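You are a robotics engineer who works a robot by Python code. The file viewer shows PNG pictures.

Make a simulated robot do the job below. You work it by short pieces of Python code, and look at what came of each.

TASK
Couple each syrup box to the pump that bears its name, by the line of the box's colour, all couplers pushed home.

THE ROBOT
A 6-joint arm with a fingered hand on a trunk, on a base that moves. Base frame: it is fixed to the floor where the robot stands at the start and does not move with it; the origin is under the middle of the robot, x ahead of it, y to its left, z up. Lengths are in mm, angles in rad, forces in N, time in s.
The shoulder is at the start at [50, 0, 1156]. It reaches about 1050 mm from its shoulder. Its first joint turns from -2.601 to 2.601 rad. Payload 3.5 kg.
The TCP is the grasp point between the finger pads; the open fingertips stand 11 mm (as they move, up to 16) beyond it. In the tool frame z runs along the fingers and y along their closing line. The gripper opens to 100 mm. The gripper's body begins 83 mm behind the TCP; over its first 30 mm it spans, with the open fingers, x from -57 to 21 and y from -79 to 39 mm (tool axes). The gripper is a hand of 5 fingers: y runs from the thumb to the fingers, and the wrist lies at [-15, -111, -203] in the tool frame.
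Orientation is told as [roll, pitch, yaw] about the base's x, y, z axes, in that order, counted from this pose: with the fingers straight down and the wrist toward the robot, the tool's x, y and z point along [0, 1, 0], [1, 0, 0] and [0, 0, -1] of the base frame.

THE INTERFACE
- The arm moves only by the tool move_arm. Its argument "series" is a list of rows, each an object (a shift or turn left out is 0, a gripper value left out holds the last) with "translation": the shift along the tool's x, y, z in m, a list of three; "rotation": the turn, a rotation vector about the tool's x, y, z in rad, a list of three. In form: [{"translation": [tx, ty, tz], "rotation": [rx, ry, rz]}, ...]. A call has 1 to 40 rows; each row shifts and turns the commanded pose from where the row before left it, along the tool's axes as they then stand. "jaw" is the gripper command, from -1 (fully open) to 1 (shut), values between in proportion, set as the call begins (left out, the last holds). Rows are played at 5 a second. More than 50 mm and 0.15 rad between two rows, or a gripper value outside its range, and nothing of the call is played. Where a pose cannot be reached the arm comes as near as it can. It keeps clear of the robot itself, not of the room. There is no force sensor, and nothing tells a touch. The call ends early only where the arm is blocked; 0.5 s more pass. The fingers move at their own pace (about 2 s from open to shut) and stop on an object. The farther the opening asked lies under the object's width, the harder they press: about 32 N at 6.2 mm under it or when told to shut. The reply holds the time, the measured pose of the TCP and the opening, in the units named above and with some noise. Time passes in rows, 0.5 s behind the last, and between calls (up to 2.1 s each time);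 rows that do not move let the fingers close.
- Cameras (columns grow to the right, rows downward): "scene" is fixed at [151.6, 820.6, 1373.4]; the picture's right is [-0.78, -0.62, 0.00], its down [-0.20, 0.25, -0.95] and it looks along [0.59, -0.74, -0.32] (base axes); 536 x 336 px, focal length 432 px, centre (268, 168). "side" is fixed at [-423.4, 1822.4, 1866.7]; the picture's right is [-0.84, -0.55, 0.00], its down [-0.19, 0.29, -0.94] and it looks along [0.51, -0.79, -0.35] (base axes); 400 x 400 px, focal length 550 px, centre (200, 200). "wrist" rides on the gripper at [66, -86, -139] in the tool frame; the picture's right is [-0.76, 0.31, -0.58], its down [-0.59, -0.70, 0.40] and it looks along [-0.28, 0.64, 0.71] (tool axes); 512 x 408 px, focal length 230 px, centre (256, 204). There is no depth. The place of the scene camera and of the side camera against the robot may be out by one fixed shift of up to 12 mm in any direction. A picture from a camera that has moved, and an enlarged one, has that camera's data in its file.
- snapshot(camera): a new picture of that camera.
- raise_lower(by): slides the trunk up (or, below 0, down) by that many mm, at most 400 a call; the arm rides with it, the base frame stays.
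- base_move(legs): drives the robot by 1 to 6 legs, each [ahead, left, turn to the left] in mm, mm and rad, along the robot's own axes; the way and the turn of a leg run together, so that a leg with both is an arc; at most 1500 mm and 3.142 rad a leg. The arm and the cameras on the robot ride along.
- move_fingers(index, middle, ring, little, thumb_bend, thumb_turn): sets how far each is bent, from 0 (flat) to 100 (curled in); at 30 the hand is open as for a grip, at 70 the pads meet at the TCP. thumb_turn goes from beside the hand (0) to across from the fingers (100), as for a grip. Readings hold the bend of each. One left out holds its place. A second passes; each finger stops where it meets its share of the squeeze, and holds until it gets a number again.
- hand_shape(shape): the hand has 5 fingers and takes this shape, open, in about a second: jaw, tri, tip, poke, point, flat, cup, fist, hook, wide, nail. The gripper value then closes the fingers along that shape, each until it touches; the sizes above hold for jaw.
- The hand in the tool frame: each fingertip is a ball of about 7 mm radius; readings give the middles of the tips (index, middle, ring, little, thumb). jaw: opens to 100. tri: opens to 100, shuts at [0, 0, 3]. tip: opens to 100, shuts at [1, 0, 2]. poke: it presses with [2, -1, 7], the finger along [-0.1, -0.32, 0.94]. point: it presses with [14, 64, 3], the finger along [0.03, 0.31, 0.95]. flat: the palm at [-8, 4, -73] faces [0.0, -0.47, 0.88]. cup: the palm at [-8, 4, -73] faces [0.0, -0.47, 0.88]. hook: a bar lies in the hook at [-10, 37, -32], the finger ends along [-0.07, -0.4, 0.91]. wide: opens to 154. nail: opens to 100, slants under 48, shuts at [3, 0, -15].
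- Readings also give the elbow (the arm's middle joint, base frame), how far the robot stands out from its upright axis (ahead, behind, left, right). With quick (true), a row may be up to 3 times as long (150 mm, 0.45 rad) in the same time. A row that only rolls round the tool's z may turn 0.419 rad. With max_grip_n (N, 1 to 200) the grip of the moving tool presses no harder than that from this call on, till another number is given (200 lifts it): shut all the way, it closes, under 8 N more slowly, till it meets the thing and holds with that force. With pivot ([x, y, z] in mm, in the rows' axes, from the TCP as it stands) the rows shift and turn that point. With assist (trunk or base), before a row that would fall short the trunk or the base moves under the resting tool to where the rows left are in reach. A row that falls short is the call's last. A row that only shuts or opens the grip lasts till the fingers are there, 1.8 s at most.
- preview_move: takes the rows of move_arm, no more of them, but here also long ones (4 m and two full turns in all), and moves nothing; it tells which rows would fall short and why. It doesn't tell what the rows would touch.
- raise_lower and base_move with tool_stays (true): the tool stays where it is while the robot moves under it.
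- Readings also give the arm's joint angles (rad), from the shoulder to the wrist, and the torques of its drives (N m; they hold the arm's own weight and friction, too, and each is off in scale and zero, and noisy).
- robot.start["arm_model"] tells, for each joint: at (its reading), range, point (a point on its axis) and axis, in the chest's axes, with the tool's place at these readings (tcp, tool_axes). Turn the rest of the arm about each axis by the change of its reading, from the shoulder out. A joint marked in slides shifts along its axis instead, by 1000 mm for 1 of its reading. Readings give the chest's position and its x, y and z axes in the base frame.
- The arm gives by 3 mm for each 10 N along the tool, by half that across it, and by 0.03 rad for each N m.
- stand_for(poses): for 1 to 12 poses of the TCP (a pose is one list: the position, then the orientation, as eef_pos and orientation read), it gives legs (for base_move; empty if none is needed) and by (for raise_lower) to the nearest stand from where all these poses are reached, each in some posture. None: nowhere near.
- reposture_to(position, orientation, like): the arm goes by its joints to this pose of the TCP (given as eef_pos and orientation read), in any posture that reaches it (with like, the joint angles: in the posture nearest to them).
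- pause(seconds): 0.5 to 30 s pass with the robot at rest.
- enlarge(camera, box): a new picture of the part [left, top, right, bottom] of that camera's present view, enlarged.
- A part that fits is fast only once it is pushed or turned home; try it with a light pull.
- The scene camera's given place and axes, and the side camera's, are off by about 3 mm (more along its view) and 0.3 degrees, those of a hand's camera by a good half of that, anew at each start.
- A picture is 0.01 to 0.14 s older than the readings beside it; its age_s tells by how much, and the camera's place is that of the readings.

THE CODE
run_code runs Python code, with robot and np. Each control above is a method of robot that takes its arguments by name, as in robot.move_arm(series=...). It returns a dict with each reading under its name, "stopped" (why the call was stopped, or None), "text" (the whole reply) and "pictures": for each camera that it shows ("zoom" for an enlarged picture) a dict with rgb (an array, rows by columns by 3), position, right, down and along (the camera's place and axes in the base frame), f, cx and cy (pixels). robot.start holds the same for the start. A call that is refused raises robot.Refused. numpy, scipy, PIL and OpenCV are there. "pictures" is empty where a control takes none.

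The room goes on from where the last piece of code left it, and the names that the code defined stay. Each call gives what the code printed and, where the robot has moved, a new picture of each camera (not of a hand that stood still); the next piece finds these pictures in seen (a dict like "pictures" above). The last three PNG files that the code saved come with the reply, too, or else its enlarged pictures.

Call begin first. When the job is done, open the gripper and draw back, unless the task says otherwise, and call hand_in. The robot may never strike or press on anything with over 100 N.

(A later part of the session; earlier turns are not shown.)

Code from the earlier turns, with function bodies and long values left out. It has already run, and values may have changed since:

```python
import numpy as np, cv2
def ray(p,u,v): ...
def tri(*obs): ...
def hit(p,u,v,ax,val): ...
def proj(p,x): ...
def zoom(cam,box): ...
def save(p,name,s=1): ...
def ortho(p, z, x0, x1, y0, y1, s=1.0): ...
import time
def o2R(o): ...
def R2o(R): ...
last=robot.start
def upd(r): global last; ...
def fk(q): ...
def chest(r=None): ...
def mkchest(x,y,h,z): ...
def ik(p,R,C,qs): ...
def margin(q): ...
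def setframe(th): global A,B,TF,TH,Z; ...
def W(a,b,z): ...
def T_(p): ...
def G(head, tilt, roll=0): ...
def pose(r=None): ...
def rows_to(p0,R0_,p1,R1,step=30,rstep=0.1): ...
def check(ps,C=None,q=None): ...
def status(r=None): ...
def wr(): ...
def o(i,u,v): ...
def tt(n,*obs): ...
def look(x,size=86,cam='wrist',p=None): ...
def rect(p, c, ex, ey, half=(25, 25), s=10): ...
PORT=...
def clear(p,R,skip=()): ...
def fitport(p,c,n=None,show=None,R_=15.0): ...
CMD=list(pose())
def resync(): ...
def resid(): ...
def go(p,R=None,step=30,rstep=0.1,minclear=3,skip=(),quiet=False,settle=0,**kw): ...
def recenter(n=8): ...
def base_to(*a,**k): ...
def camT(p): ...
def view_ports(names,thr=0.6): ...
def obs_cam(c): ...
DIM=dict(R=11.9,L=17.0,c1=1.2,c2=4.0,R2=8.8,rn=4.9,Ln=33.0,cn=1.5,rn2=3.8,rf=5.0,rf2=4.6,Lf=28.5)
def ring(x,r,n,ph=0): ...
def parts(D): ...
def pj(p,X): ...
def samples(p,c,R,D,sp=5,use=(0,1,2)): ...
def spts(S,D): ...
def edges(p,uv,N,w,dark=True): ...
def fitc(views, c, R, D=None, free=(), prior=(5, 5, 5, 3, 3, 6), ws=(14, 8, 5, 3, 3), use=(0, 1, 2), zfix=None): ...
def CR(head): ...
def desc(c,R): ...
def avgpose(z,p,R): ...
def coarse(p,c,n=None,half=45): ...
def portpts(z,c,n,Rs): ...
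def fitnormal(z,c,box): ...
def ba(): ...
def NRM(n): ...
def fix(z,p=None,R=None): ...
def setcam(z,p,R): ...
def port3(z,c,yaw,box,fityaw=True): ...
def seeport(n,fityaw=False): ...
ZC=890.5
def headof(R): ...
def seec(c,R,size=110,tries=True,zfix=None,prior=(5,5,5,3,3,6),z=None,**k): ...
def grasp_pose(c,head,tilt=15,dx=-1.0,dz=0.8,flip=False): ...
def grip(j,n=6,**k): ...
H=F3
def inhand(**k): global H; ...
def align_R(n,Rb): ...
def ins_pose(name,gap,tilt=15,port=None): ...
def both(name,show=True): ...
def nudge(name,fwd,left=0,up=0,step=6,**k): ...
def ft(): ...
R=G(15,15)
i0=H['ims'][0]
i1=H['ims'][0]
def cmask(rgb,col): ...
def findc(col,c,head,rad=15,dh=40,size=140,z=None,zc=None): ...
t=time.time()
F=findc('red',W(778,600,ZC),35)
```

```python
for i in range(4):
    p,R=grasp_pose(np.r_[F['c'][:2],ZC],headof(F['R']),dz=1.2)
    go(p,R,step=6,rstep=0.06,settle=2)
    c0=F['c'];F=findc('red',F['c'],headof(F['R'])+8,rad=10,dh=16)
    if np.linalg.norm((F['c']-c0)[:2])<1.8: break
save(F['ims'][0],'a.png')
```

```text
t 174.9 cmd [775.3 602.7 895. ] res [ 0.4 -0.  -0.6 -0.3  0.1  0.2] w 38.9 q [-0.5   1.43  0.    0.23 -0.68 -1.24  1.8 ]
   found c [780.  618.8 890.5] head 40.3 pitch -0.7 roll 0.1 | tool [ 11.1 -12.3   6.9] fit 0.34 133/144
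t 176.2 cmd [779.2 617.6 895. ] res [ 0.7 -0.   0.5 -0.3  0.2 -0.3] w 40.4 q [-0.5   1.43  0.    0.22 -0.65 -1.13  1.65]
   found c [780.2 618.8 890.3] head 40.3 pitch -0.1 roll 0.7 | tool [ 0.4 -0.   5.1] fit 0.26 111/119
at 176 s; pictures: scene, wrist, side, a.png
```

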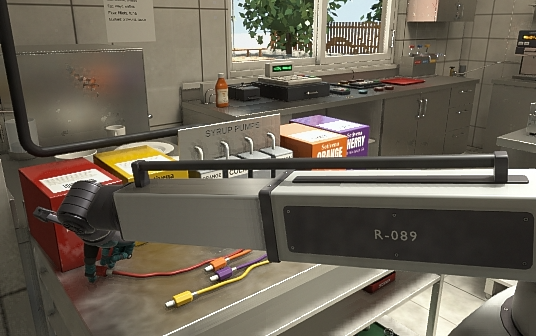

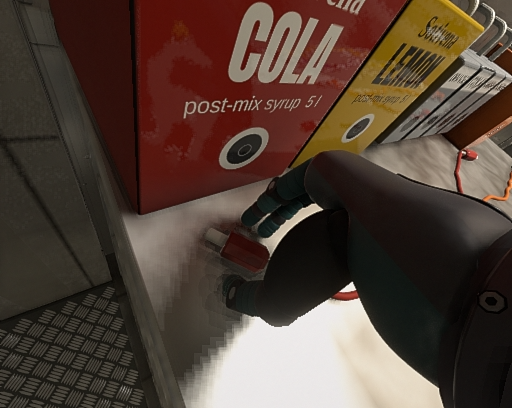

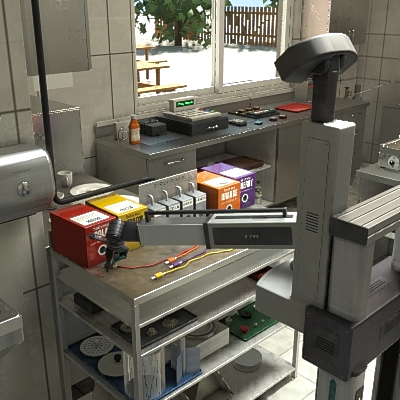

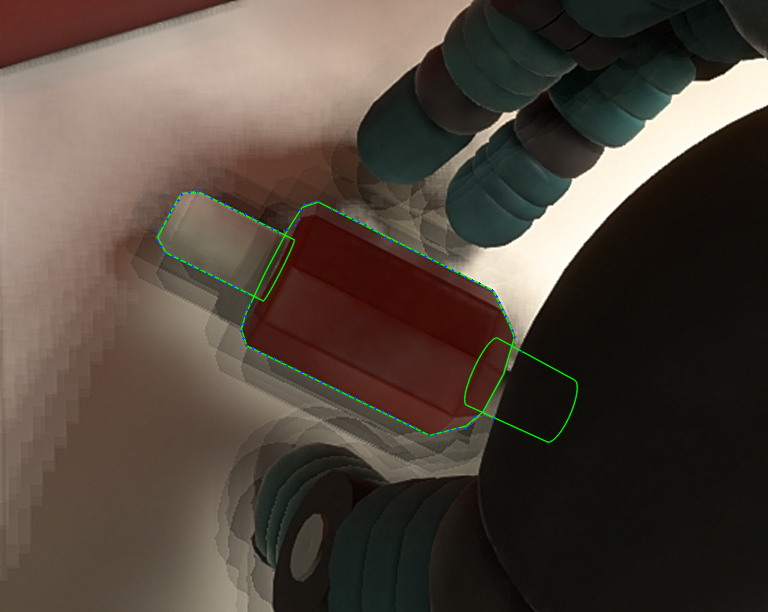

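```python
H=F
go(CMD[0]-Z*0.5,settle=0)
grip(1.0,8,max_grip_n=14);inhand()
go(CMD[0]+Z*30,step=10,settle=2);inhand();ft()
go(W(772,600,938),G(3,15),step=12,settle=2);inhand();ft()
p,R=ins_pose('colaB',28);go(p,R,step=10,settle=2)
c,d,g_=both('colaB');ft()
```

```text
t 176.8 cmd [779.2 617.6 894.5] res [ 0.4 -0.6  1.  -0.2  0.  -0.3] w 40.4 q [-0.5   1.43  0.    0.22 -0.65 -1.13  1.65]
   grip 14.9 [[8.8, 14.9, 4.0], [-8.7, 14.0, 3.7]] [0.4, -15.7, 3.3] [64.0, 64.0, 100.0, 100.0, 64.0, 100.0] res [ 0.5 -0.6  1.4 -0.2  0.  -0.3]
   cpl c [780.3 619.  891. ] head 39.2 pitch 0.8 roll 2.3 | tool [ 1.2 -0.4  4.9] fit 0.23 105/116
t 181.1 cmd [779.2 617.6 924.5] res [-1.1 -0.7  0.5 -0.2  0.  -0.3] w 14.9 q [-0.5   1.48  0.    0.22 -0.64 -1.17  1.62]
   cpl c [778.8 618.5 921. ] head 39.0 pitch -0.2 roll 4.3 | tool [ 1.1 -0.6  4.5] fit 0.24 106/119
      tips [8.3, 14.1, 4.1] [-8.7, 14.0, 3.7] [0.4, -15.7, 3.3] [65.0, 64.0, 100.0, 100.0, 64.0, 100.0] 14.9
t 183.2 cmd [772. 600. 938.] res [ 1.6 -2.1 -0.2 -0.1  0.2 -0.1] w 14.8 q [-0.52  1.5   0.    0.28 -0.68 -1.61  2.14]
   cpl c [774.  599.7 933.1] head 4.7 pitch -0.5 roll 3.9 | tool [ 0.6 -0.7  4.5] fit 0.24 110/113
      tips [8.3, 14.1, 4.1] [-9.0, 15.2, 5.1] [-0.8, -15.6, 3.1] [65.0, 64.0, 100.0, 100.0, 65.0, 100.0] 14.8
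t 184.0 cmd [777.9 599.4 939.7] res [ 1.4 -0.9 -0.9  0.1  0.   0.1] w 15.2 q [-0.52  1.5   0.    0.28 -0.68 -1.62  2.17]
   cpl c [779.8 599.1 934.9] head 2.2 pitch 0.7 roll 4.2 | tool [ 0.6 -0.8  4.6] fit 0.25 119/124
   port [840.9 602.9 936.2] good 0.99 | port-tip: gap 28.6 left 1.20 up 1.00
      tips [8.3, 14.1, 4.1] [-8.7, 13.6, 4.0] [-0.8, -15.6, 3.1] [65.0, 64.0, 100.0, 100.0, 65.0, 100.0] 15.2
at 185 s; pictures: scene, wrist, side, a.png
```

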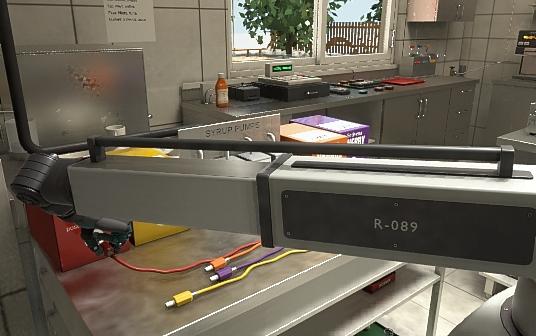

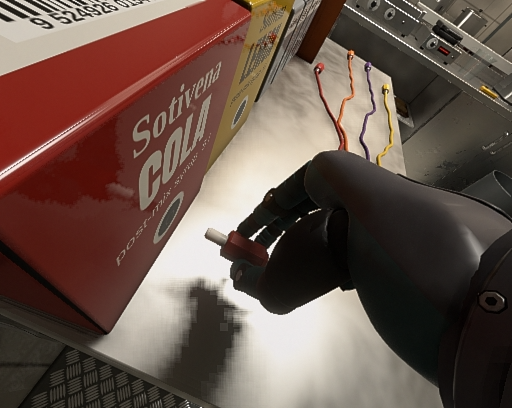

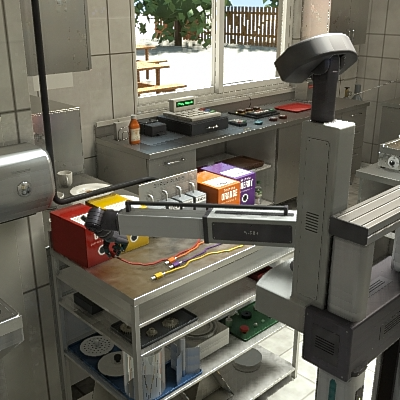

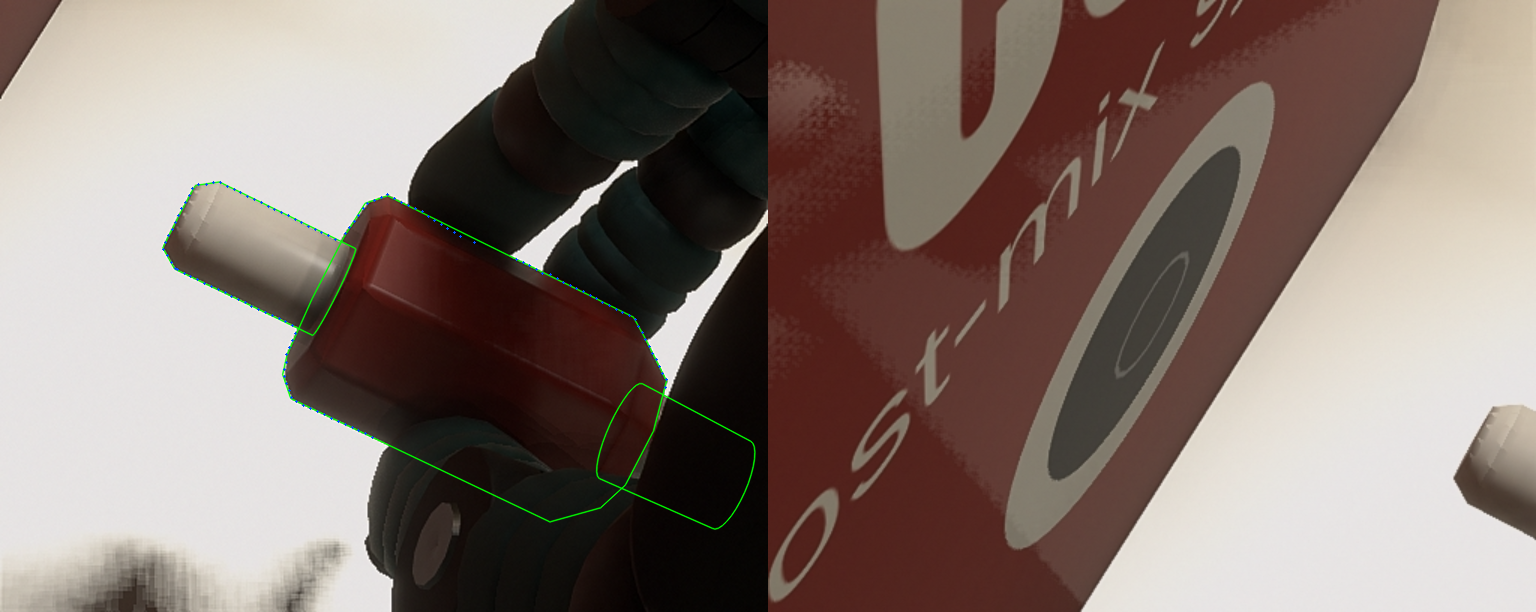

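```python
nudge('colaB',d[0]-14,d[1],d[2]);c,d,g_=both('colaB')
def gapnow(name):
    n=NRM(name);tip=H['c']+H['R'][:,0]*DIM['Ln'];dd=PORT[name]-tip;print('   by readings: gap %.1f left %.1f up %.1f'%(dd@n,dd@np.cross(Z,n),dd[2]))
if g_>0.8 and abs(d[1])<1.5 and abs(d[2])<1.5:
    nudge('colaB',d[0]-2,d[1]*.8,d[2]*.8,step=4);inhand();gapnow('colaB');i0=H['ims'][0]
    nudge('colaB',5,step=2.5);inhand();gapnow('colaB');ft()
    save(np.hstack([i0,H['ims'][0]]),'a.png');save(look(PORT['colaB'],70,'side'),'b.png',2)
```

```text
t 188.1 cmd [792.3 601.3 940.7] res [ 1.1 -0.5 -0.   0.1  0.2  0.1] w 14.9 q [-0.52  1.51  0.    0.3  -0.68 -1.62  2.16]
   cpl c [795.1 602.5 936.1] head 1.2 pitch 6.1 roll 3.7 | tool [ 1.  -1.3  5. ] fit 0.25 123/130
   port [840.9 603.7 936.4] good 0.86 | port-tip: gap 13.3 left -0.19 up -3.22
at 189 s; pictures: scene, wrist, side, a.png
```

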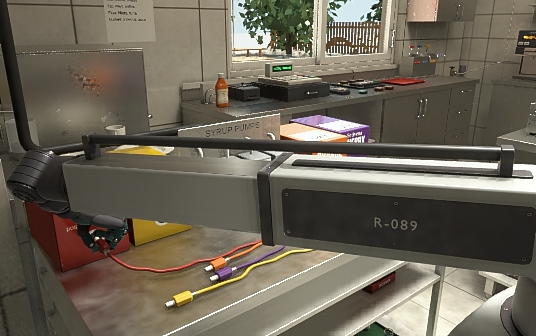

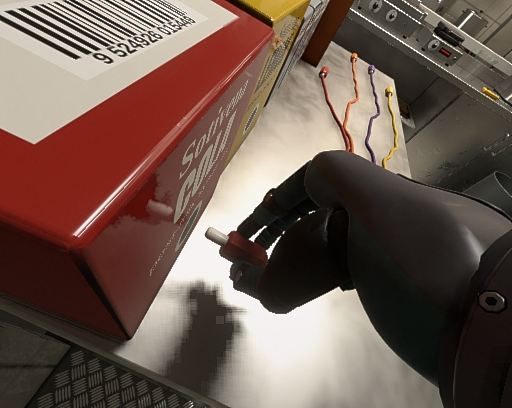

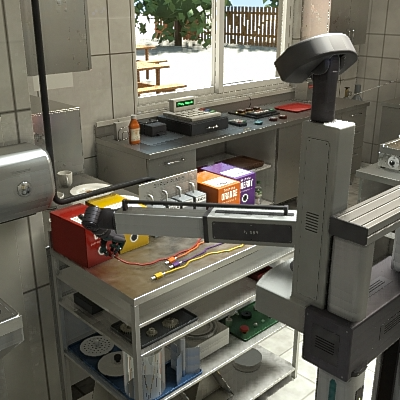

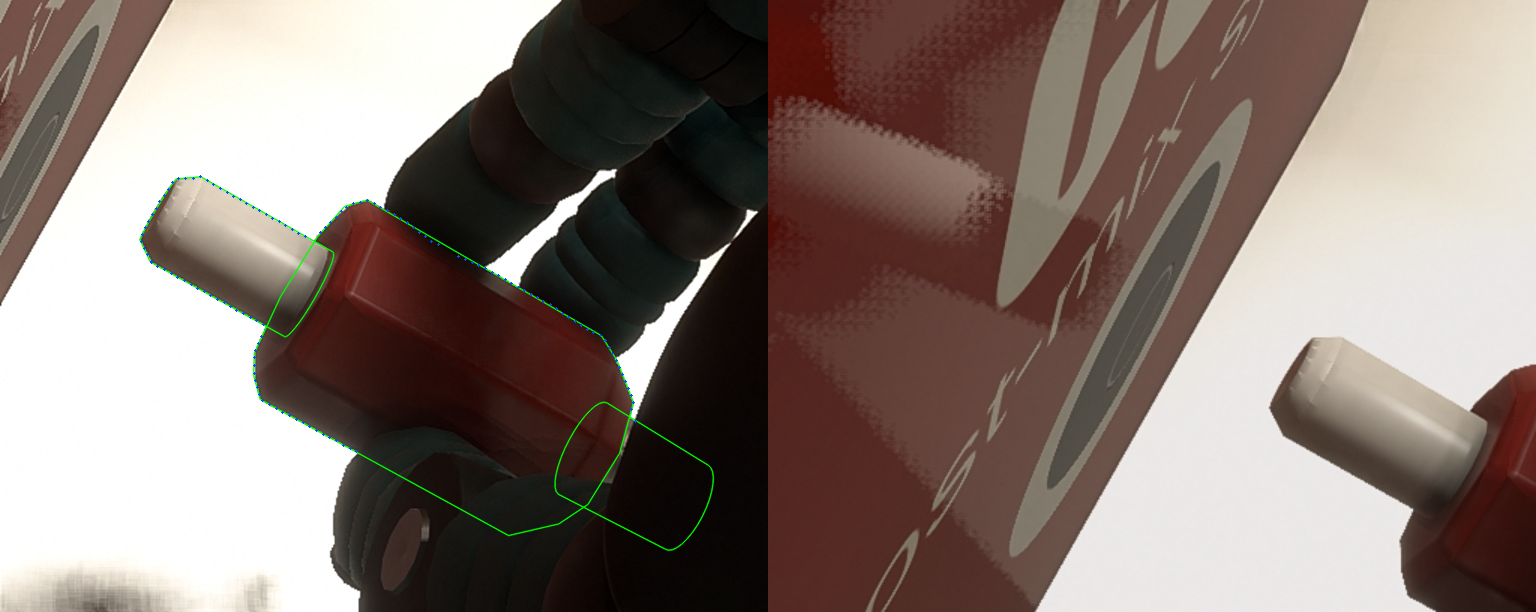

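```python
for i in range(4):
    upd(robot.pause(seconds=0.7));print('pause',last['clock']);inhand();ft()
save(look(H['c'],90,'scene'),'a.png',2);save(look(H['c'],70,'side'),'b.png',2)
```

```text
pause 191.9
   cpl c [795.  602.4 935.6] head 2.2 pitch 9.8 roll 3.1 | tool [ 0.9 -1.2  5.4] fit 0.25 114/119
      tips [8.7, 12.7, 2.7] [-8.7, 13.6, 4.0] [-0.1, -16.6, 2.4] [66.0, 65.0, 100.0, 100.0, 65.0, 100.0] 14.6
pause 193.5
   cpl c [795.  602.3 935.5] head 2.5 pitch 11.5 roll 2.9 | tool [ 0.9 -1.1  5.6] fit 0.24 111/116
      tips [8.7, 12.7, 2.7] [-8.7, 13.6, 4.0] [-0.1, -16.6, 2.4] [66.0, 65.0, 100.0, 100.0, 65.0, 100.0] 14.6
pause 195.0
   cpl c [795.9 602.5 935.6] head -0.5 pitch 12.6 roll 3.4 | tool [ 1.8 -1.3  5.7] fit 0.25 111/119
      tips [8.7, 12.7, 2.7] [-9.2, 12.9, 4.4] [0.9, -16.6, 3.1] [66.0, 65.0, 100.0, 100.0, 64.0, 100.0] 14.6
pause 196.6
   cpl c [795.8 602.5 935.5] head 0.5 pitch 14.1 roll 3.1 | tool [ 1.6 -1.3  5.7] fit 0.24 113/119
      tips [8.7, 12.7, 2.7] [-8.8, 13.7, 4.2] [0.2, -17.2, 3.2] [66.0, 65.0, 100.0, 100.0, 64.0, 100.0] 14.5
at 198 s; pictures: scene, wrist, side, a.png, b.png
```

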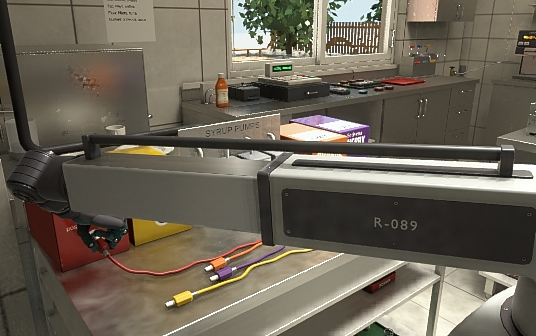

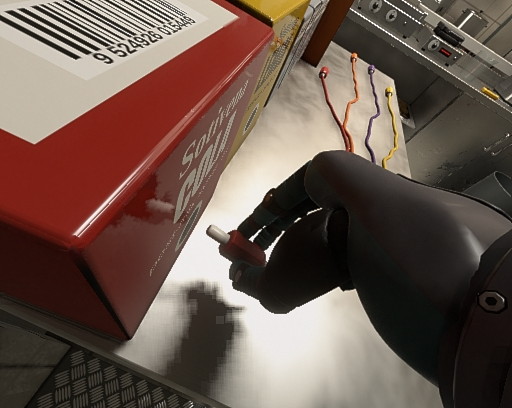

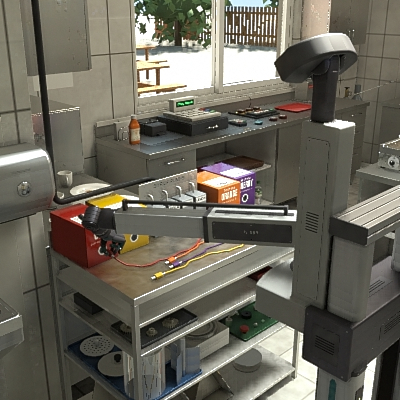

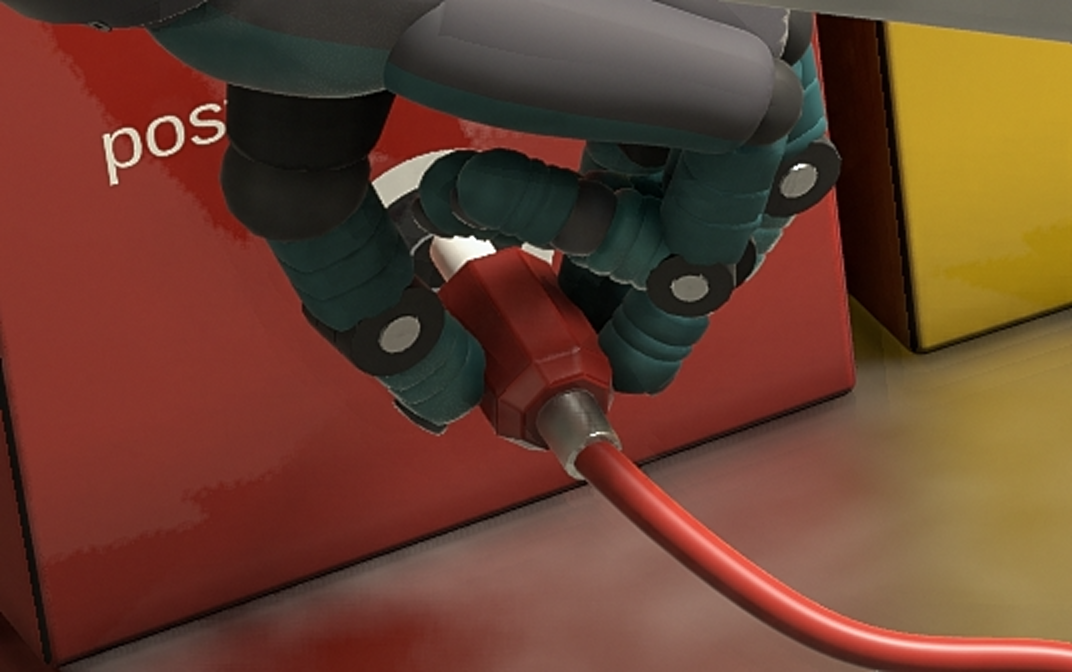

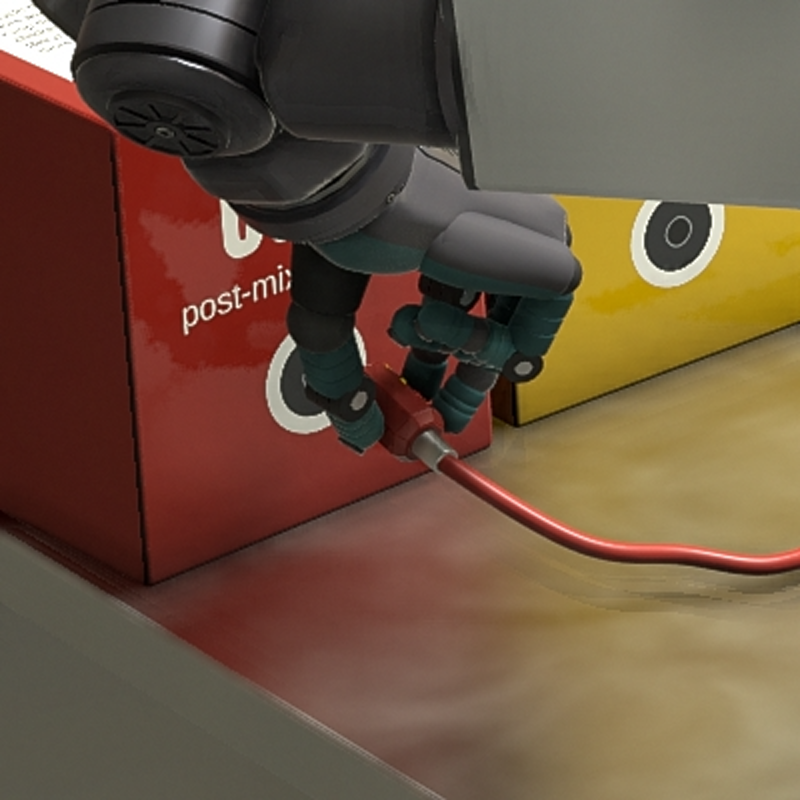

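```python
nudge('colaB',-20);inhand();ft()
for i in range(4):
    upd(robot.pause(seconds=1.5));print('pause',last['clock']);inhand();ft()
print('set opening')
grip(0.70,5,max_grip_n=200);inhand()
for i in range(4):
    upd(robot.pause(seconds=1.5));print('pause',last['clock']);inhand();ft()
save(H['ims'][0],'a.png')
```

```text
t 201.3 cmd [772.4 600.3 940.7] res [-0.7 -0.9 -0.1  0.2  0.1 -0. ] w 14.2 q [-0.53  1.5   0.    0.28 -0.68 -1.63  2.17]
   cpl c [774.5 601.1 934.8] head 1.5 pitch 17.6 roll 2.3 | tool [ 1.2 -1.1  6.2] fit 0.25 113/118
      tips [8.7, 12.7, 2.7] [-8.8, 13.7, 4.2] [-0.8, -16.9, 3.3] [66.0, 65.0, 100.0, 100.0, 66.0, 100.0] 14.2
pause 203.9
   cpl c [774.9 601.2 934.7] head 1.3 pitch 18.6 roll 2.1 | tool [ 1.4 -1.1  6.3] fit 0.26 114/119
      tips [8.7, 12.7, 2.7] [-8.8, 13.7, 4.2] [-0.8, -16.9, 3.3] [66.0, 65.0, 100.0, 100.0, 64.0, 100.0] 14.2
pause 206.3
   cpl c [775.4 601.  934.9] head 0.2 pitch 19.4 roll 2.3 | tool [ 1.9 -0.9  6.2] fit 0.25 114/119
      tips [8.7, 12.7, 2.7] [-8.8, 13.7, 4.2] [-0.4, -16.2, 2.7] [66.0, 65.0, 100.0, 100.0, 64.0, 100.0] 14.2
pause 208.7
   cpl c [775.4 601.1 934.8] head 1.5 pitch 19.4 roll 2.2 | tool [ 1.9 -1.   6.3] fit 0.24 108/115
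      tips [8.3, 13.3, 4.5] [-8.8, 13.7, 4.2] [-0.4, -16.2, 2.7] [65.0, 65.0, 100.0, 100.0, 64.0, 100.0] 12.1
pause 211.4
   cpl c [775.4 601.1 934.7] head 1.2 pitch 19.5 roll 2.3 | tool [ 1.9 -1.   6.4] fit 0.24 110/118
      tips [8.3, 13.3, 4.5] [-8.8, 13.7, 4.2] [-0.4, -16.2, 2.7] [65.0, 65.0, 100.0, 100.0, 64.0, 100.0] 12.1
set opening
   grip 18.1 [[9.5, 15.5, 3.7], [-7.8, 15.9, 3.9]] [0.8, -17.7, 3.2] [64.0, 63.0, 100.0, 100.0, 63.0, 100.0] res [-0.4 -0.7 -0.1  0.1  0.1 -0. ]
   cpl c [776.9 600.6 932.5] head 7.2 pitch 19.7 roll 1.8 | tool [ 2.8 -0.5  9. ] fit 0.19 104/112
pause 214.4
   cpl c [776.4 600.8 933.9] head 4.2 pitch 20.5 roll 7.1 | tool [ 2.6 -0.7  7.4] fit 0.24 119/119
      tips [8.8, 14.4, 3.1] [-9.1, 15.5, 4.6] [-0.1, -16.1, 3.5] [66.0, 64.0, 100.0, 100.0, 63.0, 100.0] 17.7
pause 215.9
   cpl c [776.6 601.2 934.2] head 5.1 pitch 22.1 roll 7.9 | tool [ 3.  -1.1  7.2] fit 0.02 118/118
      tips [8.8, 14.4, 3.1] [-9.1, 15.5, 4.6] [-0.4, -17.1, 3.1] [66.0, 63.0, 100.0, 100.0, 63.0, 100.0] 17.8
pause 217.4
   cpl c [777.5 601.4 931.7] head 7.5 pitch 19.9 roll 6.7 | tool [ 3.1 -1.2  9.8] fit 0.28 94/117
      tips [7.4, 13.9, 4.2] [-8.1, 14.9, 4.2] [-1.4, -17.0, 2.8] [64.0, 64.0, 99.0, 100.0, 64.0, 100.0] 14.9
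pause 218.9
   cpl c [777.8 600.7 930. ] head 6.9 pitch 18.9 roll 6.7 | tool [ 2.9 -0.5 11.6] fit 0.28 92/117
      tips [9.2, 14.0, 4.7] [-9.2, 14.4, 4.2] [-0.3, -16.7, 2.9] [63.0, 64.0, 95.0, 97.0, 64.0, 100.0] 13.6
at 219 s; pictures: scene, wrist, side, a.png
```

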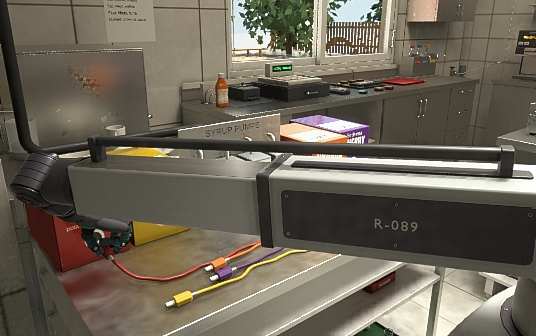

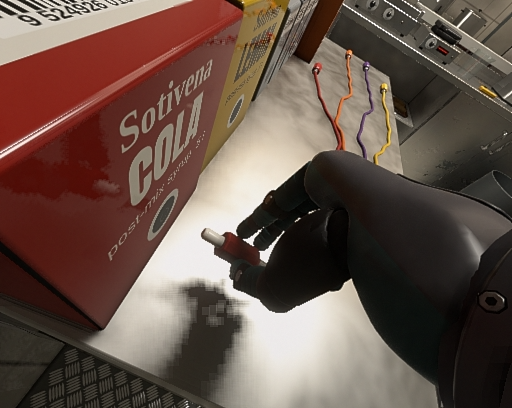

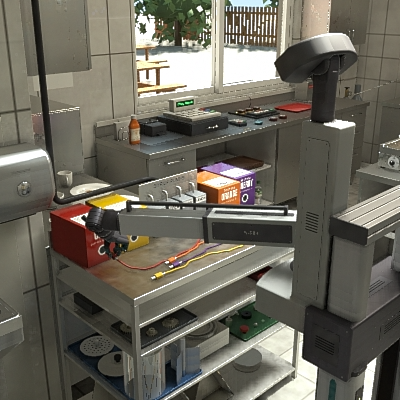

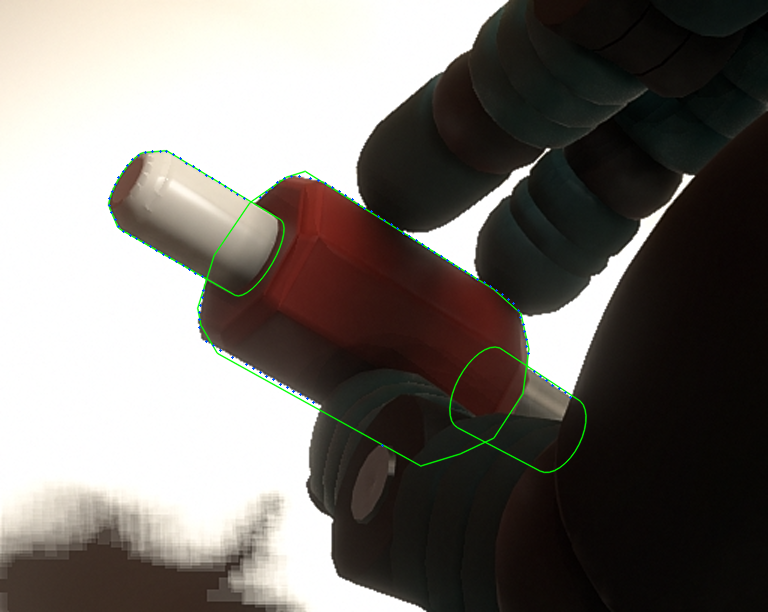

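```python
go(W(772,603,899),G(15,15),step=20,settle=1)
z=fix(look(W(778,603,892),130));save(z,'a.png',1.5);ft()
```

```text
t 220.2 cmd [772. 603. 899.] res [ 1.  -0.3 -0.2  0.   0.1 -0.1] w 14.2 q [-0.52  1.44  0.    0.26 -0.69 -1.43  2.01]
      tips [9.2, 14.0, 4.7] [-9.2, 14.4, 4.2] [-0.3, -16.7, 2.9] [63.0, 64.0, 93.0, 96.0, 64.0, 100.0] 14.2
at 220 s; pictures: scene, wrist, side, a.png
```

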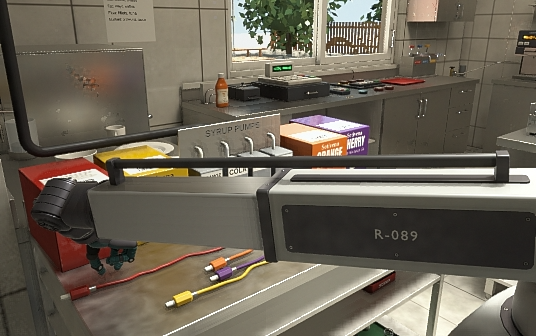

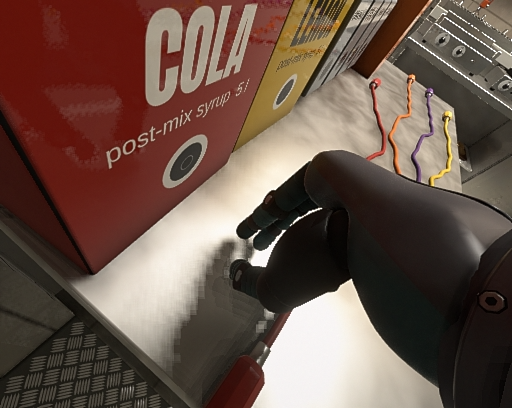

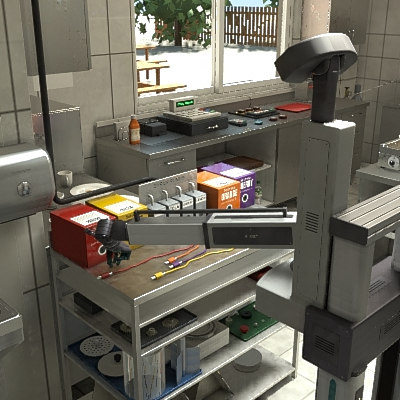

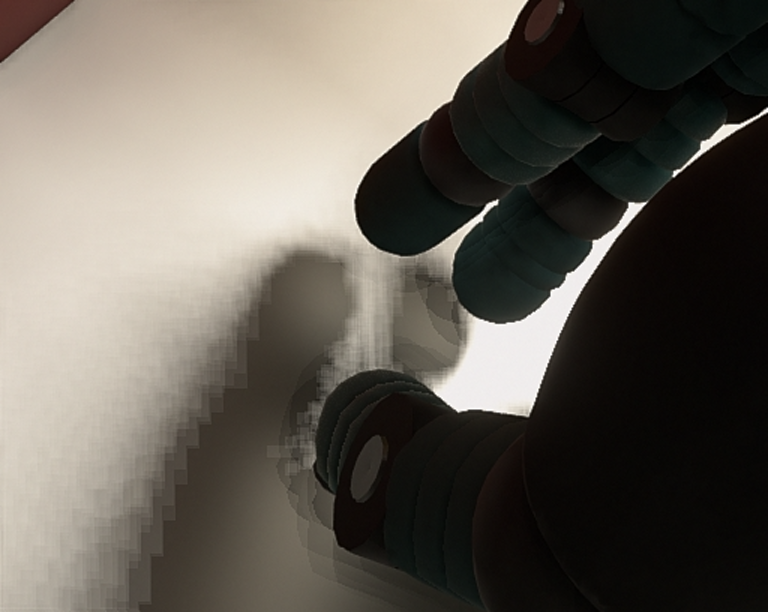

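```python
go(W(765,603,940),G(15,15),step=15,jaw=0.25)
c=hit(seen['scene'],80,292,2,ZC);print(T_(c))
go(W(c@A+5,c@B-15,940),G(80,15),settle=2)
F=findc('red',c,90,rad=15,dh=24,size=150);save(F['ims'][0],'a.png')
```

```text
t 221.2 cmd [765. 603. 940.] res [ 1.  -0.6  0.5  0.1  0.1 -0.1] w 35.1 q [-0.53  1.5   0.    0.25 -0.69 -1.48  1.98]
[729.746 675.262 890.5  ]
t 224.1 cmd [734.7 660.3 940. ] res [ 1.  -0.7  0.6  0.3 -0.2 -0.2] w 35.6 q [-0.47  1.49  0.    0.16 -0.26 -0.84  0.84]
   found c [729.  672.8 890.2] head 84.7 pitch -0.2 roll -0.2 | tool [-1.7 -8.9 51.7] fit 0.24 86/88
at 224 s; pictures: scene, wrist, side, a.png
```

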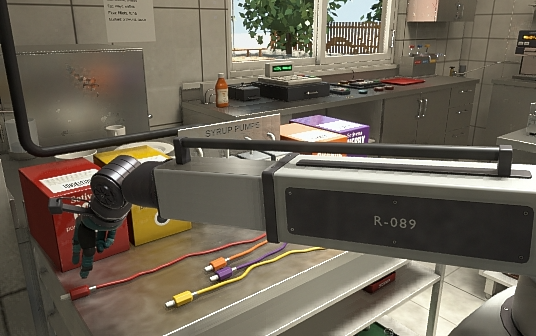

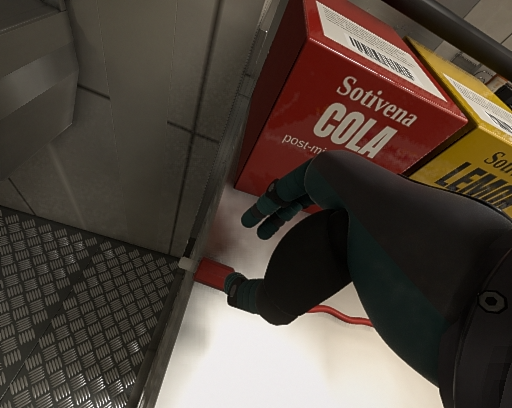

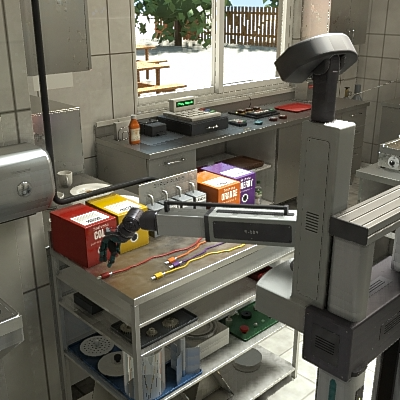

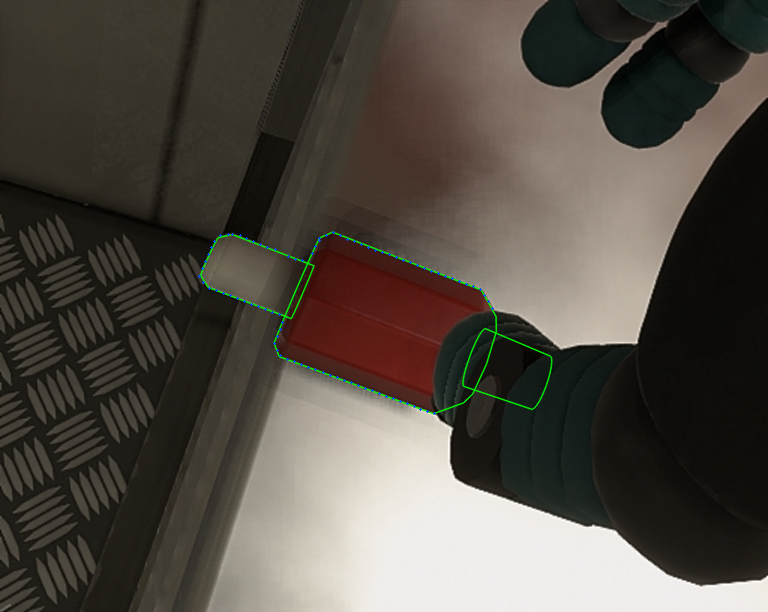

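```python
def pickup_pose(col,F,dz=0.0,dx=-0.5,tilt=15,flip=False):
    c=np.r_[F['c'][:2],ZC];h=headof(F['R']);p,R=grasp_pose(c,h,tilt=tilt,dx=dx,dz=dz,flip=flip)
    go(p+Z*18,R,step=15,settle=0,quiet=True);go(p+Z*2.5,R,step=8,settle=2)
    F=seec(c,CR(h),prior=(4,4,2,1,1,5))
    # correct by the measured place of the coupler in the tool frame
    want=R.T@(c-p);e=R@(F['ct']-want);print('   correction',T_(e).round(1))
    e[2]=np.clip(e[2],-4,-1)
    go(CMD[0]+e,R,step=4,settle=2)
    return seec(c,CR(h),prior=(4,4,2,1,1,5))
def quick(**k):
    global H
    p,R=pose();c=p+R@H['ct'];Rc=R@H['Rt'];z=fix(look(c+Rc[:,0]*6,100,p=setcam(seen['wrist'],p,R)))
    F=fitc([z],c,Rc,prior=(3,3,3,3,5,5),ws=(12,5,3))
    if F['n']<0.8*F['N'] or F['n']<70: H=seec(c,Rc,z=z,prior=(3,3,3,3,5,5));return H
    F['z']=z;F['ct']=z['tR'].T@(F['c']-z['tp']);F['Rt']=z['tR'].T@F['R'];H=F
    print('   t',last['clock'],desc(F['c'],F['R']),'| tool',F['ct'].round(1),'%d/%d'%(F['n'],F['N']),'w',last['grip_width']);return F
H=pickup_pose('red',F)
grip(0.73,8,max_grip_n=200);quick();ft()
go(CMD[0]+Z*6,step=6,settle=1);quick()
go(W(750,600,903),G(50,15),step=12,settle=1);quick();ft()
for i in range(6):
    upd(robot.pause(seconds=1.5));quick();ft()
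save(H['ims'][0],'a.png')
```

```text
t 226.0 cmd [729.2 671.9 896.3] res [ 0.6 -1.9 -1.2 -0.   0.1 -0.4] w 35.6 q [-0.47  1.42  0.    0.16 -0.22 -0.76  0.76]
   cpl c [729.2 672.8 889. ] head 84.7 pitch -0.3 roll 0.6 | tool [ 0.4 -0.4  6.5] fit 0.48 141/154
   correction [-0.   1.2 -2.9]
t 226.8 cmd [729.2 673.1 893.4] res [ 1.6 -2.5  1.7  0.   0.2  0.1] w 36.7 q [-0.47  1.42  0.    0.16 -0.21 -0.76  0.75]
   cpl c [728.3 672.2 890. ] head 84.9 pitch -0.1 roll 0.5 | tool [-0.3 -1.2  5. ] fit 0.47 133/152
   grip 15.6 [[9.0, 13.9, 3.7], [-9.2, 15.1, 3.3]] [0.5, -16.5, 3.7] [64.0, 64.0, 100.0, 100.0, 64.0, 100.0] res [ 1.5 -2.3  1.7  0.1  0.1  0.2]
   t 229.5 c [729.  672.  890.9] head 85.5 pitch -1.4 roll 3.1 | tool [-0.4 -0.4  4. ] 113/130 w 15.6
      tips [9.0, 13.9, 3.7] [-9.2, 15.1, 3.3] [0.5, -16.5, 3.7] [64.0, 64.0, 100.0, 100.0, 64.0, 100.0] 15.6
t 230.4 cmd [729.2 673.1 899.4] res [ 0.4 -1.2  0.1  0.1  0.3  0.2] w 14.4 q [-0.47  1.43  0.    0.16 -0.2  -0.76  0.74]
   t 230.4 c [727.6 672.9 895.7] head 86.7 pitch 0.0 roll 5.8 | tool [-0.2 -1.5  3.7] 118/130 w 14.4
t 232.5 cmd [750. 600. 903.] res [ 1.2 -0.2 -0.5  0.2  0.1  0.1] w 16.7 q [-0.47  1.44  0.    0.17 -0.58 -1.01  1.46]
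   t 232.5 c [750.5 601.4 899.5] head 51.7 pitch 0.2 roll 4.8 | tool [ 0.1 -1.   3.5] 112/130 w 16.7
      tips [9.0, 13.9, 3.7] [-8.9, 15.4, 4.4] [-0.3, -16.1, 3.3] [65.0, 64.0, 100.0, 100.0, 63.0, 100.0] 16.7
   t 234.0 c [750.2 601.9 899. ] head 52.5 pitch 1.3 roll 4.1 | tool [ 0.1 -1.5  4. ] 115/130 w 13.9
      tips [9.5, 12.8, 4.3] [-8.1, 15.3, 4.3] [0.3, -16.2, 3.6] [64.0, 64.0, 100.0, 100.0, 64.0, 100.0] 13.9
   t 235.5 c [750.7 601.5 899. ] head 52.6 pitch 1.7 roll 3.9 | tool [ 0.1 -0.8  3.9] 110/129 w 14.4
      tips [9.5, 12.8, 4.3] [-8.1, 15.3, 4.3] [0.2, -16.4, 3.2] [64.0, 64.0, 100.0, 100.0, 64.0, 100.0] 14.4
   t 237.0 c [750.3 601.8 899. ] head 53.5 pitch 1.7 roll 3.9 | tool [ 0.2 -1.3  3.9] 114/131 w 15.1
      tips [9.5, 12.8, 4.3] [-7.2, 15.1, 3.2] [0.2, -18.0, 3.1] [64.0, 64.0, 100.0, 100.0, 63.0, 100.0] 15.1
   t 238.5 c [750.3 601.6 898.6] head 52.5 pitch 2.6 roll 3.8 | tool [-0.1 -1.3  4.3] 117/129 w 15.0
      tips [7.9, 14.3, 4.4] [-8.7, 15.2, 4.1] [0.2, -18.0, 3.1] [64.0, 63.0, 100.0, 100.0, 64.0, 100.0] 15.0
   t 240.0 c [750.3 601.7 898.7] head 52.6 pitch 2.9 roll 3.6 | tool [-0.  -1.3  4.2] 114/131 w 16.0
      tips [8.9, 13.9, 4.6] [-8.7, 15.2, 4.1] [0.2, -18.0, 3.1] [64.0, 63.0, 100.0, 100.0, 63.0, 100.0] 16.0
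   t 241.5 c [750.4 601.4 898.8] head 52.5 pitch 2.1 roll 3.9 | tool [-0.1 -1.   4.1] 112/130 w 14.8
      tips [8.9, 13.9, 4.6] [-8.7, 15.1, 3.3] [0.4, -16.5, 2.6] [64.0, 64.0, 100.0, 100.0, 63.0, 100.0] 14.8
at 241 s; pictures: scene, wrist, side, a.png
```

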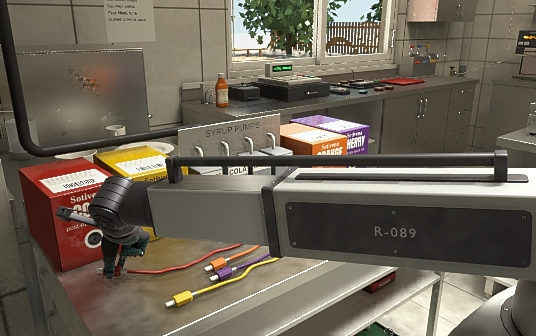

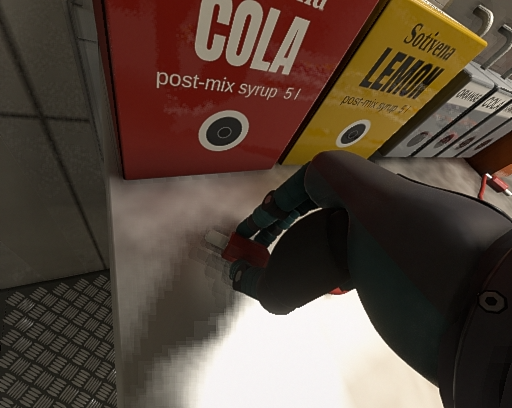

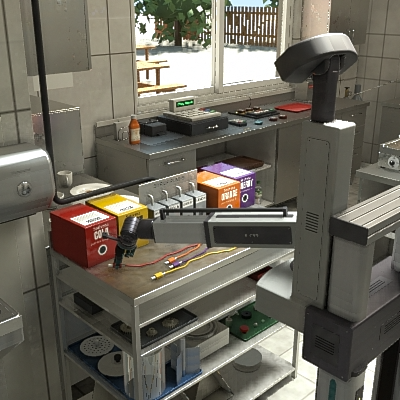

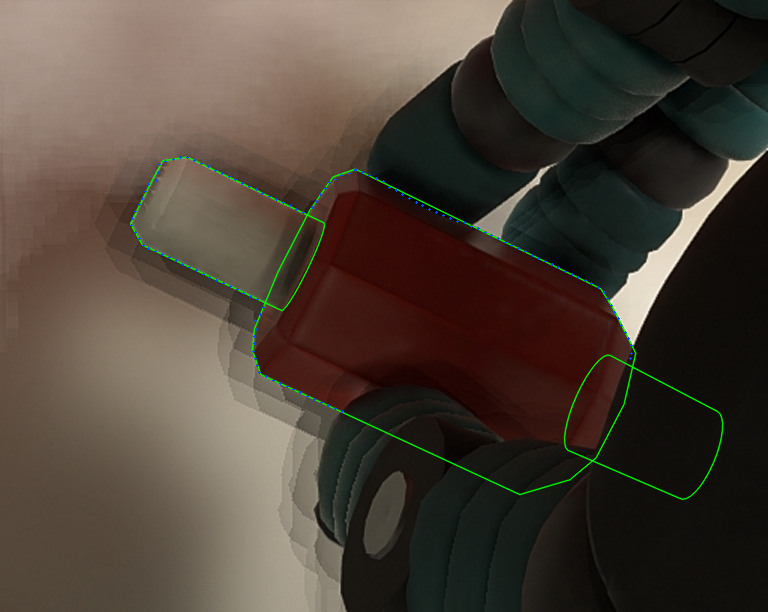

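```python
upd(robot.move_fingers(index=70,middle=70,thumb_bend=70));quick();ft()
for i in range(6):
    upd(robot.pause(seconds=1.5));quick();ft()
save(H['ims'][0],'a.png')
```

```text
cpl c [748.4 601.6 896.4] head 46.9 pitch 7.4 roll 5.2 | tool [-1.8 -2.7  6.1] fit 0.25 104/123
      tips [4.5, 12.9, 3.1] [-12.5, 13.9, 5.5] [-1.1, -17.8, 7.4] [66.0, 64.0, 100.0, 100.0, 70.0, 100.0] 16.8
   t 243.9 c [748.4 601.6 896.4] head 47.2 pitch 7.6 roll 5.4 | tool [-1.8 -2.7  6.1] 106/126 w 16.8
      tips [4.5, 12.9, 3.1] [-12.5, 13.9, 5.5] [-1.1, -17.8, 7.4] [66.0, 64.0, 100.0, 100.0, 70.0, 100.0] 16.8
   t 245.4 c [748.4 601.6 896.4] head 47.3 pitch 7.8 roll 5.3 | tool [-1.8 -2.7  6.1] 105/121 w 16.8
      tips [4.5, 12.9, 3.1] [-12.5, 13.9, 5.5] [-1.1, -17.8, 7.4] [66.0, 64.0, 100.0, 100.0, 70.0, 100.0] 16.8
   t 246.9 c [748.4 601.6 896.5] head 47.3 pitch 7.9 roll 5.3 | tool [-1.8 -2.7  6.1] 105/125 w 16.8
      tips [4.5, 12.9, 3.1] [-12.5, 13.9, 5.5] [-1.1, -17.8, 7.4] [66.0, 64.0, 100.0, 100.0, 70.0, 100.0] 16.8
   t 248.4 c [748.4 601.6 896.5] head 47.3 pitch 7.9 roll 5.4 | tool [-1.8 -2.7  6.1] 105/126 w 16.8
      tips [4.5, 12.9, 3.1] [-12.5, 13.9, 5.5] [-1.1, -17.8, 7.4] [66.0, 64.0, 100.0, 100.0, 70.0, 100.0] 16.8
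   t 249.9 c [748.4 601.6 896.4] head 47.3 pitch 7.9 roll 5.2 | tool [-1.8 -2.7  6.1] 105/123 w 16.8
      tips [4.5, 12.9, 3.1] [-12.5, 13.9, 5.5] [-1.1, -17.8, 7.4] [66.0, 64.0, 100.0, 100.0, 70.0, 100.0] 16.8
   t 251.4 c [748.4 601.6 896.4] head 47.3 pitch 7.9 roll 5.2 | tool [-1.8 -2.7  6.2] 103/123 w 16.8
      tips [4.5, 12.9, 3.1] [-12.5, 13.9, 5.5] [-1.1, -17.8, 7.4] [66.0, 64.0, 100.0, 100.0, 70.0, 100.0] 16.8
at 251 s; pictures: scene, wrist, side, a.png
```

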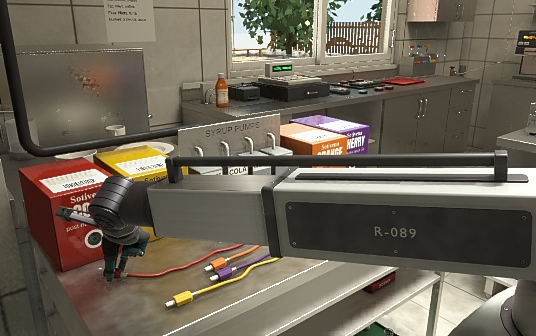

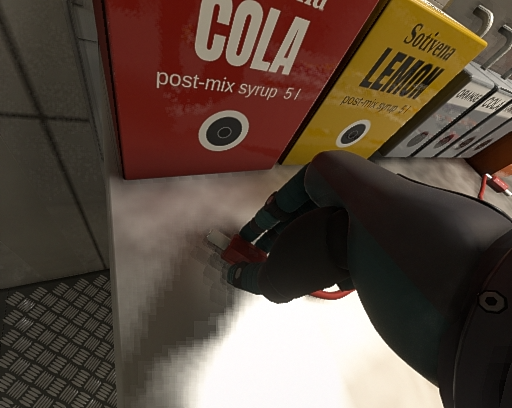

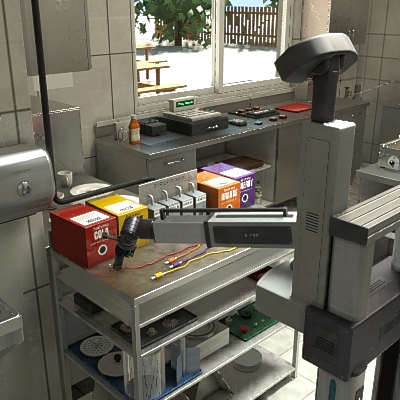

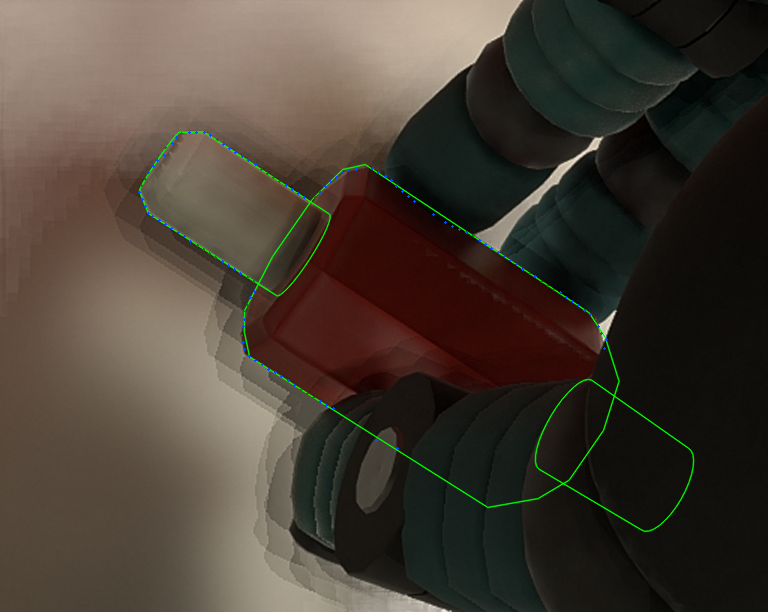

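```python
go(W(750,600,898),G(55,15),step=5,settle=1);quick()
for b in (60,54):
    upd(robot.move_fingers(index=b,middle=b,thumb_bend=b));ft()
F=findc('red',H['c'],55,rad=12,dh=24);save(F['ims'][0],'a.png')
go(CMD[0]+Z*35,step=15)
for b in (58,62,65,54):
    upd(robot.move_fingers(index=b,middle=b,thumb_bend=b));ft()
F=findc('red',F['c'],headof(F['R']),rad=12,dh=16);save(F['ims'][0],'b.png')
```

```text
t 252.0 cmd [750. 600. 898.] res [ 1.2  0.1  1.7 -0.1  0.2  0.1] w 16.8 q [-0.45  1.43  0.    0.17 -0.55 -0.96  1.36]
   t 252.0 c [748.9 602.3 893.6] head 49.4 pitch 4.2 roll 5.8 | tool [-1.2 -2.8  5.6] 108/124 w 16.8
      tips [5.6, 20.0, 4.1] [-10.2, 20.4, 4.2] [-2.0, -23.0, 3.2] [59.0, 60.0, 100.0, 100.0, 59.0, 100.0] 28.1
      tips [6.2, 26.6, 4.4] [-11.3, 27.6, 4.7] [-2.6, -26.9, 3.0] [53.0, 54.0, 100.0, 100.0, 55.0, 100.0] 40.3
   found c [750.4 610.7 890.3] head 69.0 pitch -0.4 roll 0.3 | tool [ 7.  -6.9 10.2] fit 0.60 129/145
t 254.9 cmd [750. 600. 933.] res [ 0.8 -1.3  0.2  0.   0.  -0. ] w 40.3 q [-0.45  1.48  0.    0.16 -0.53 -1.    1.33]
      tips [5.9, 22.6, 3.9] [-11.0, 22.6, 4.2] [-2.6, -24.0, 2.9] [56.0, 57.0, 100.0, 100.0, 57.0, 100.0] 33.2
      tips [6.0, 16.9, 3.8] [-10.5, 16.8, 4.4] [-2.3, -17.7, 3.0] [60.0, 62.0, 100.0, 100.0, 62.0, 100.0] 21.2
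      tips [5.8, 13.0, 2.7] [-11.1, 12.8, 4.0] [-1.8, -14.3, 3.9] [67.0, 65.0, 100.0, 100.0, 65.0, 100.0] 12.8
      tips [5.5, 27.3, 3.3] [-10.6, 26.9, 3.1] [-3.9, -26.9, 2.6] [54.0, 54.0, 100.0, 100.0, 55.0, 100.0] 39.6
   found c [750.2 611.  889.3] head 69.1 pitch -0.2 roll -0.4 | tool [-0.9 -6.8 44.1] fit 0.29 108/112
at 259 s; pictures: scene, wrist, side, a.png, b.png
```

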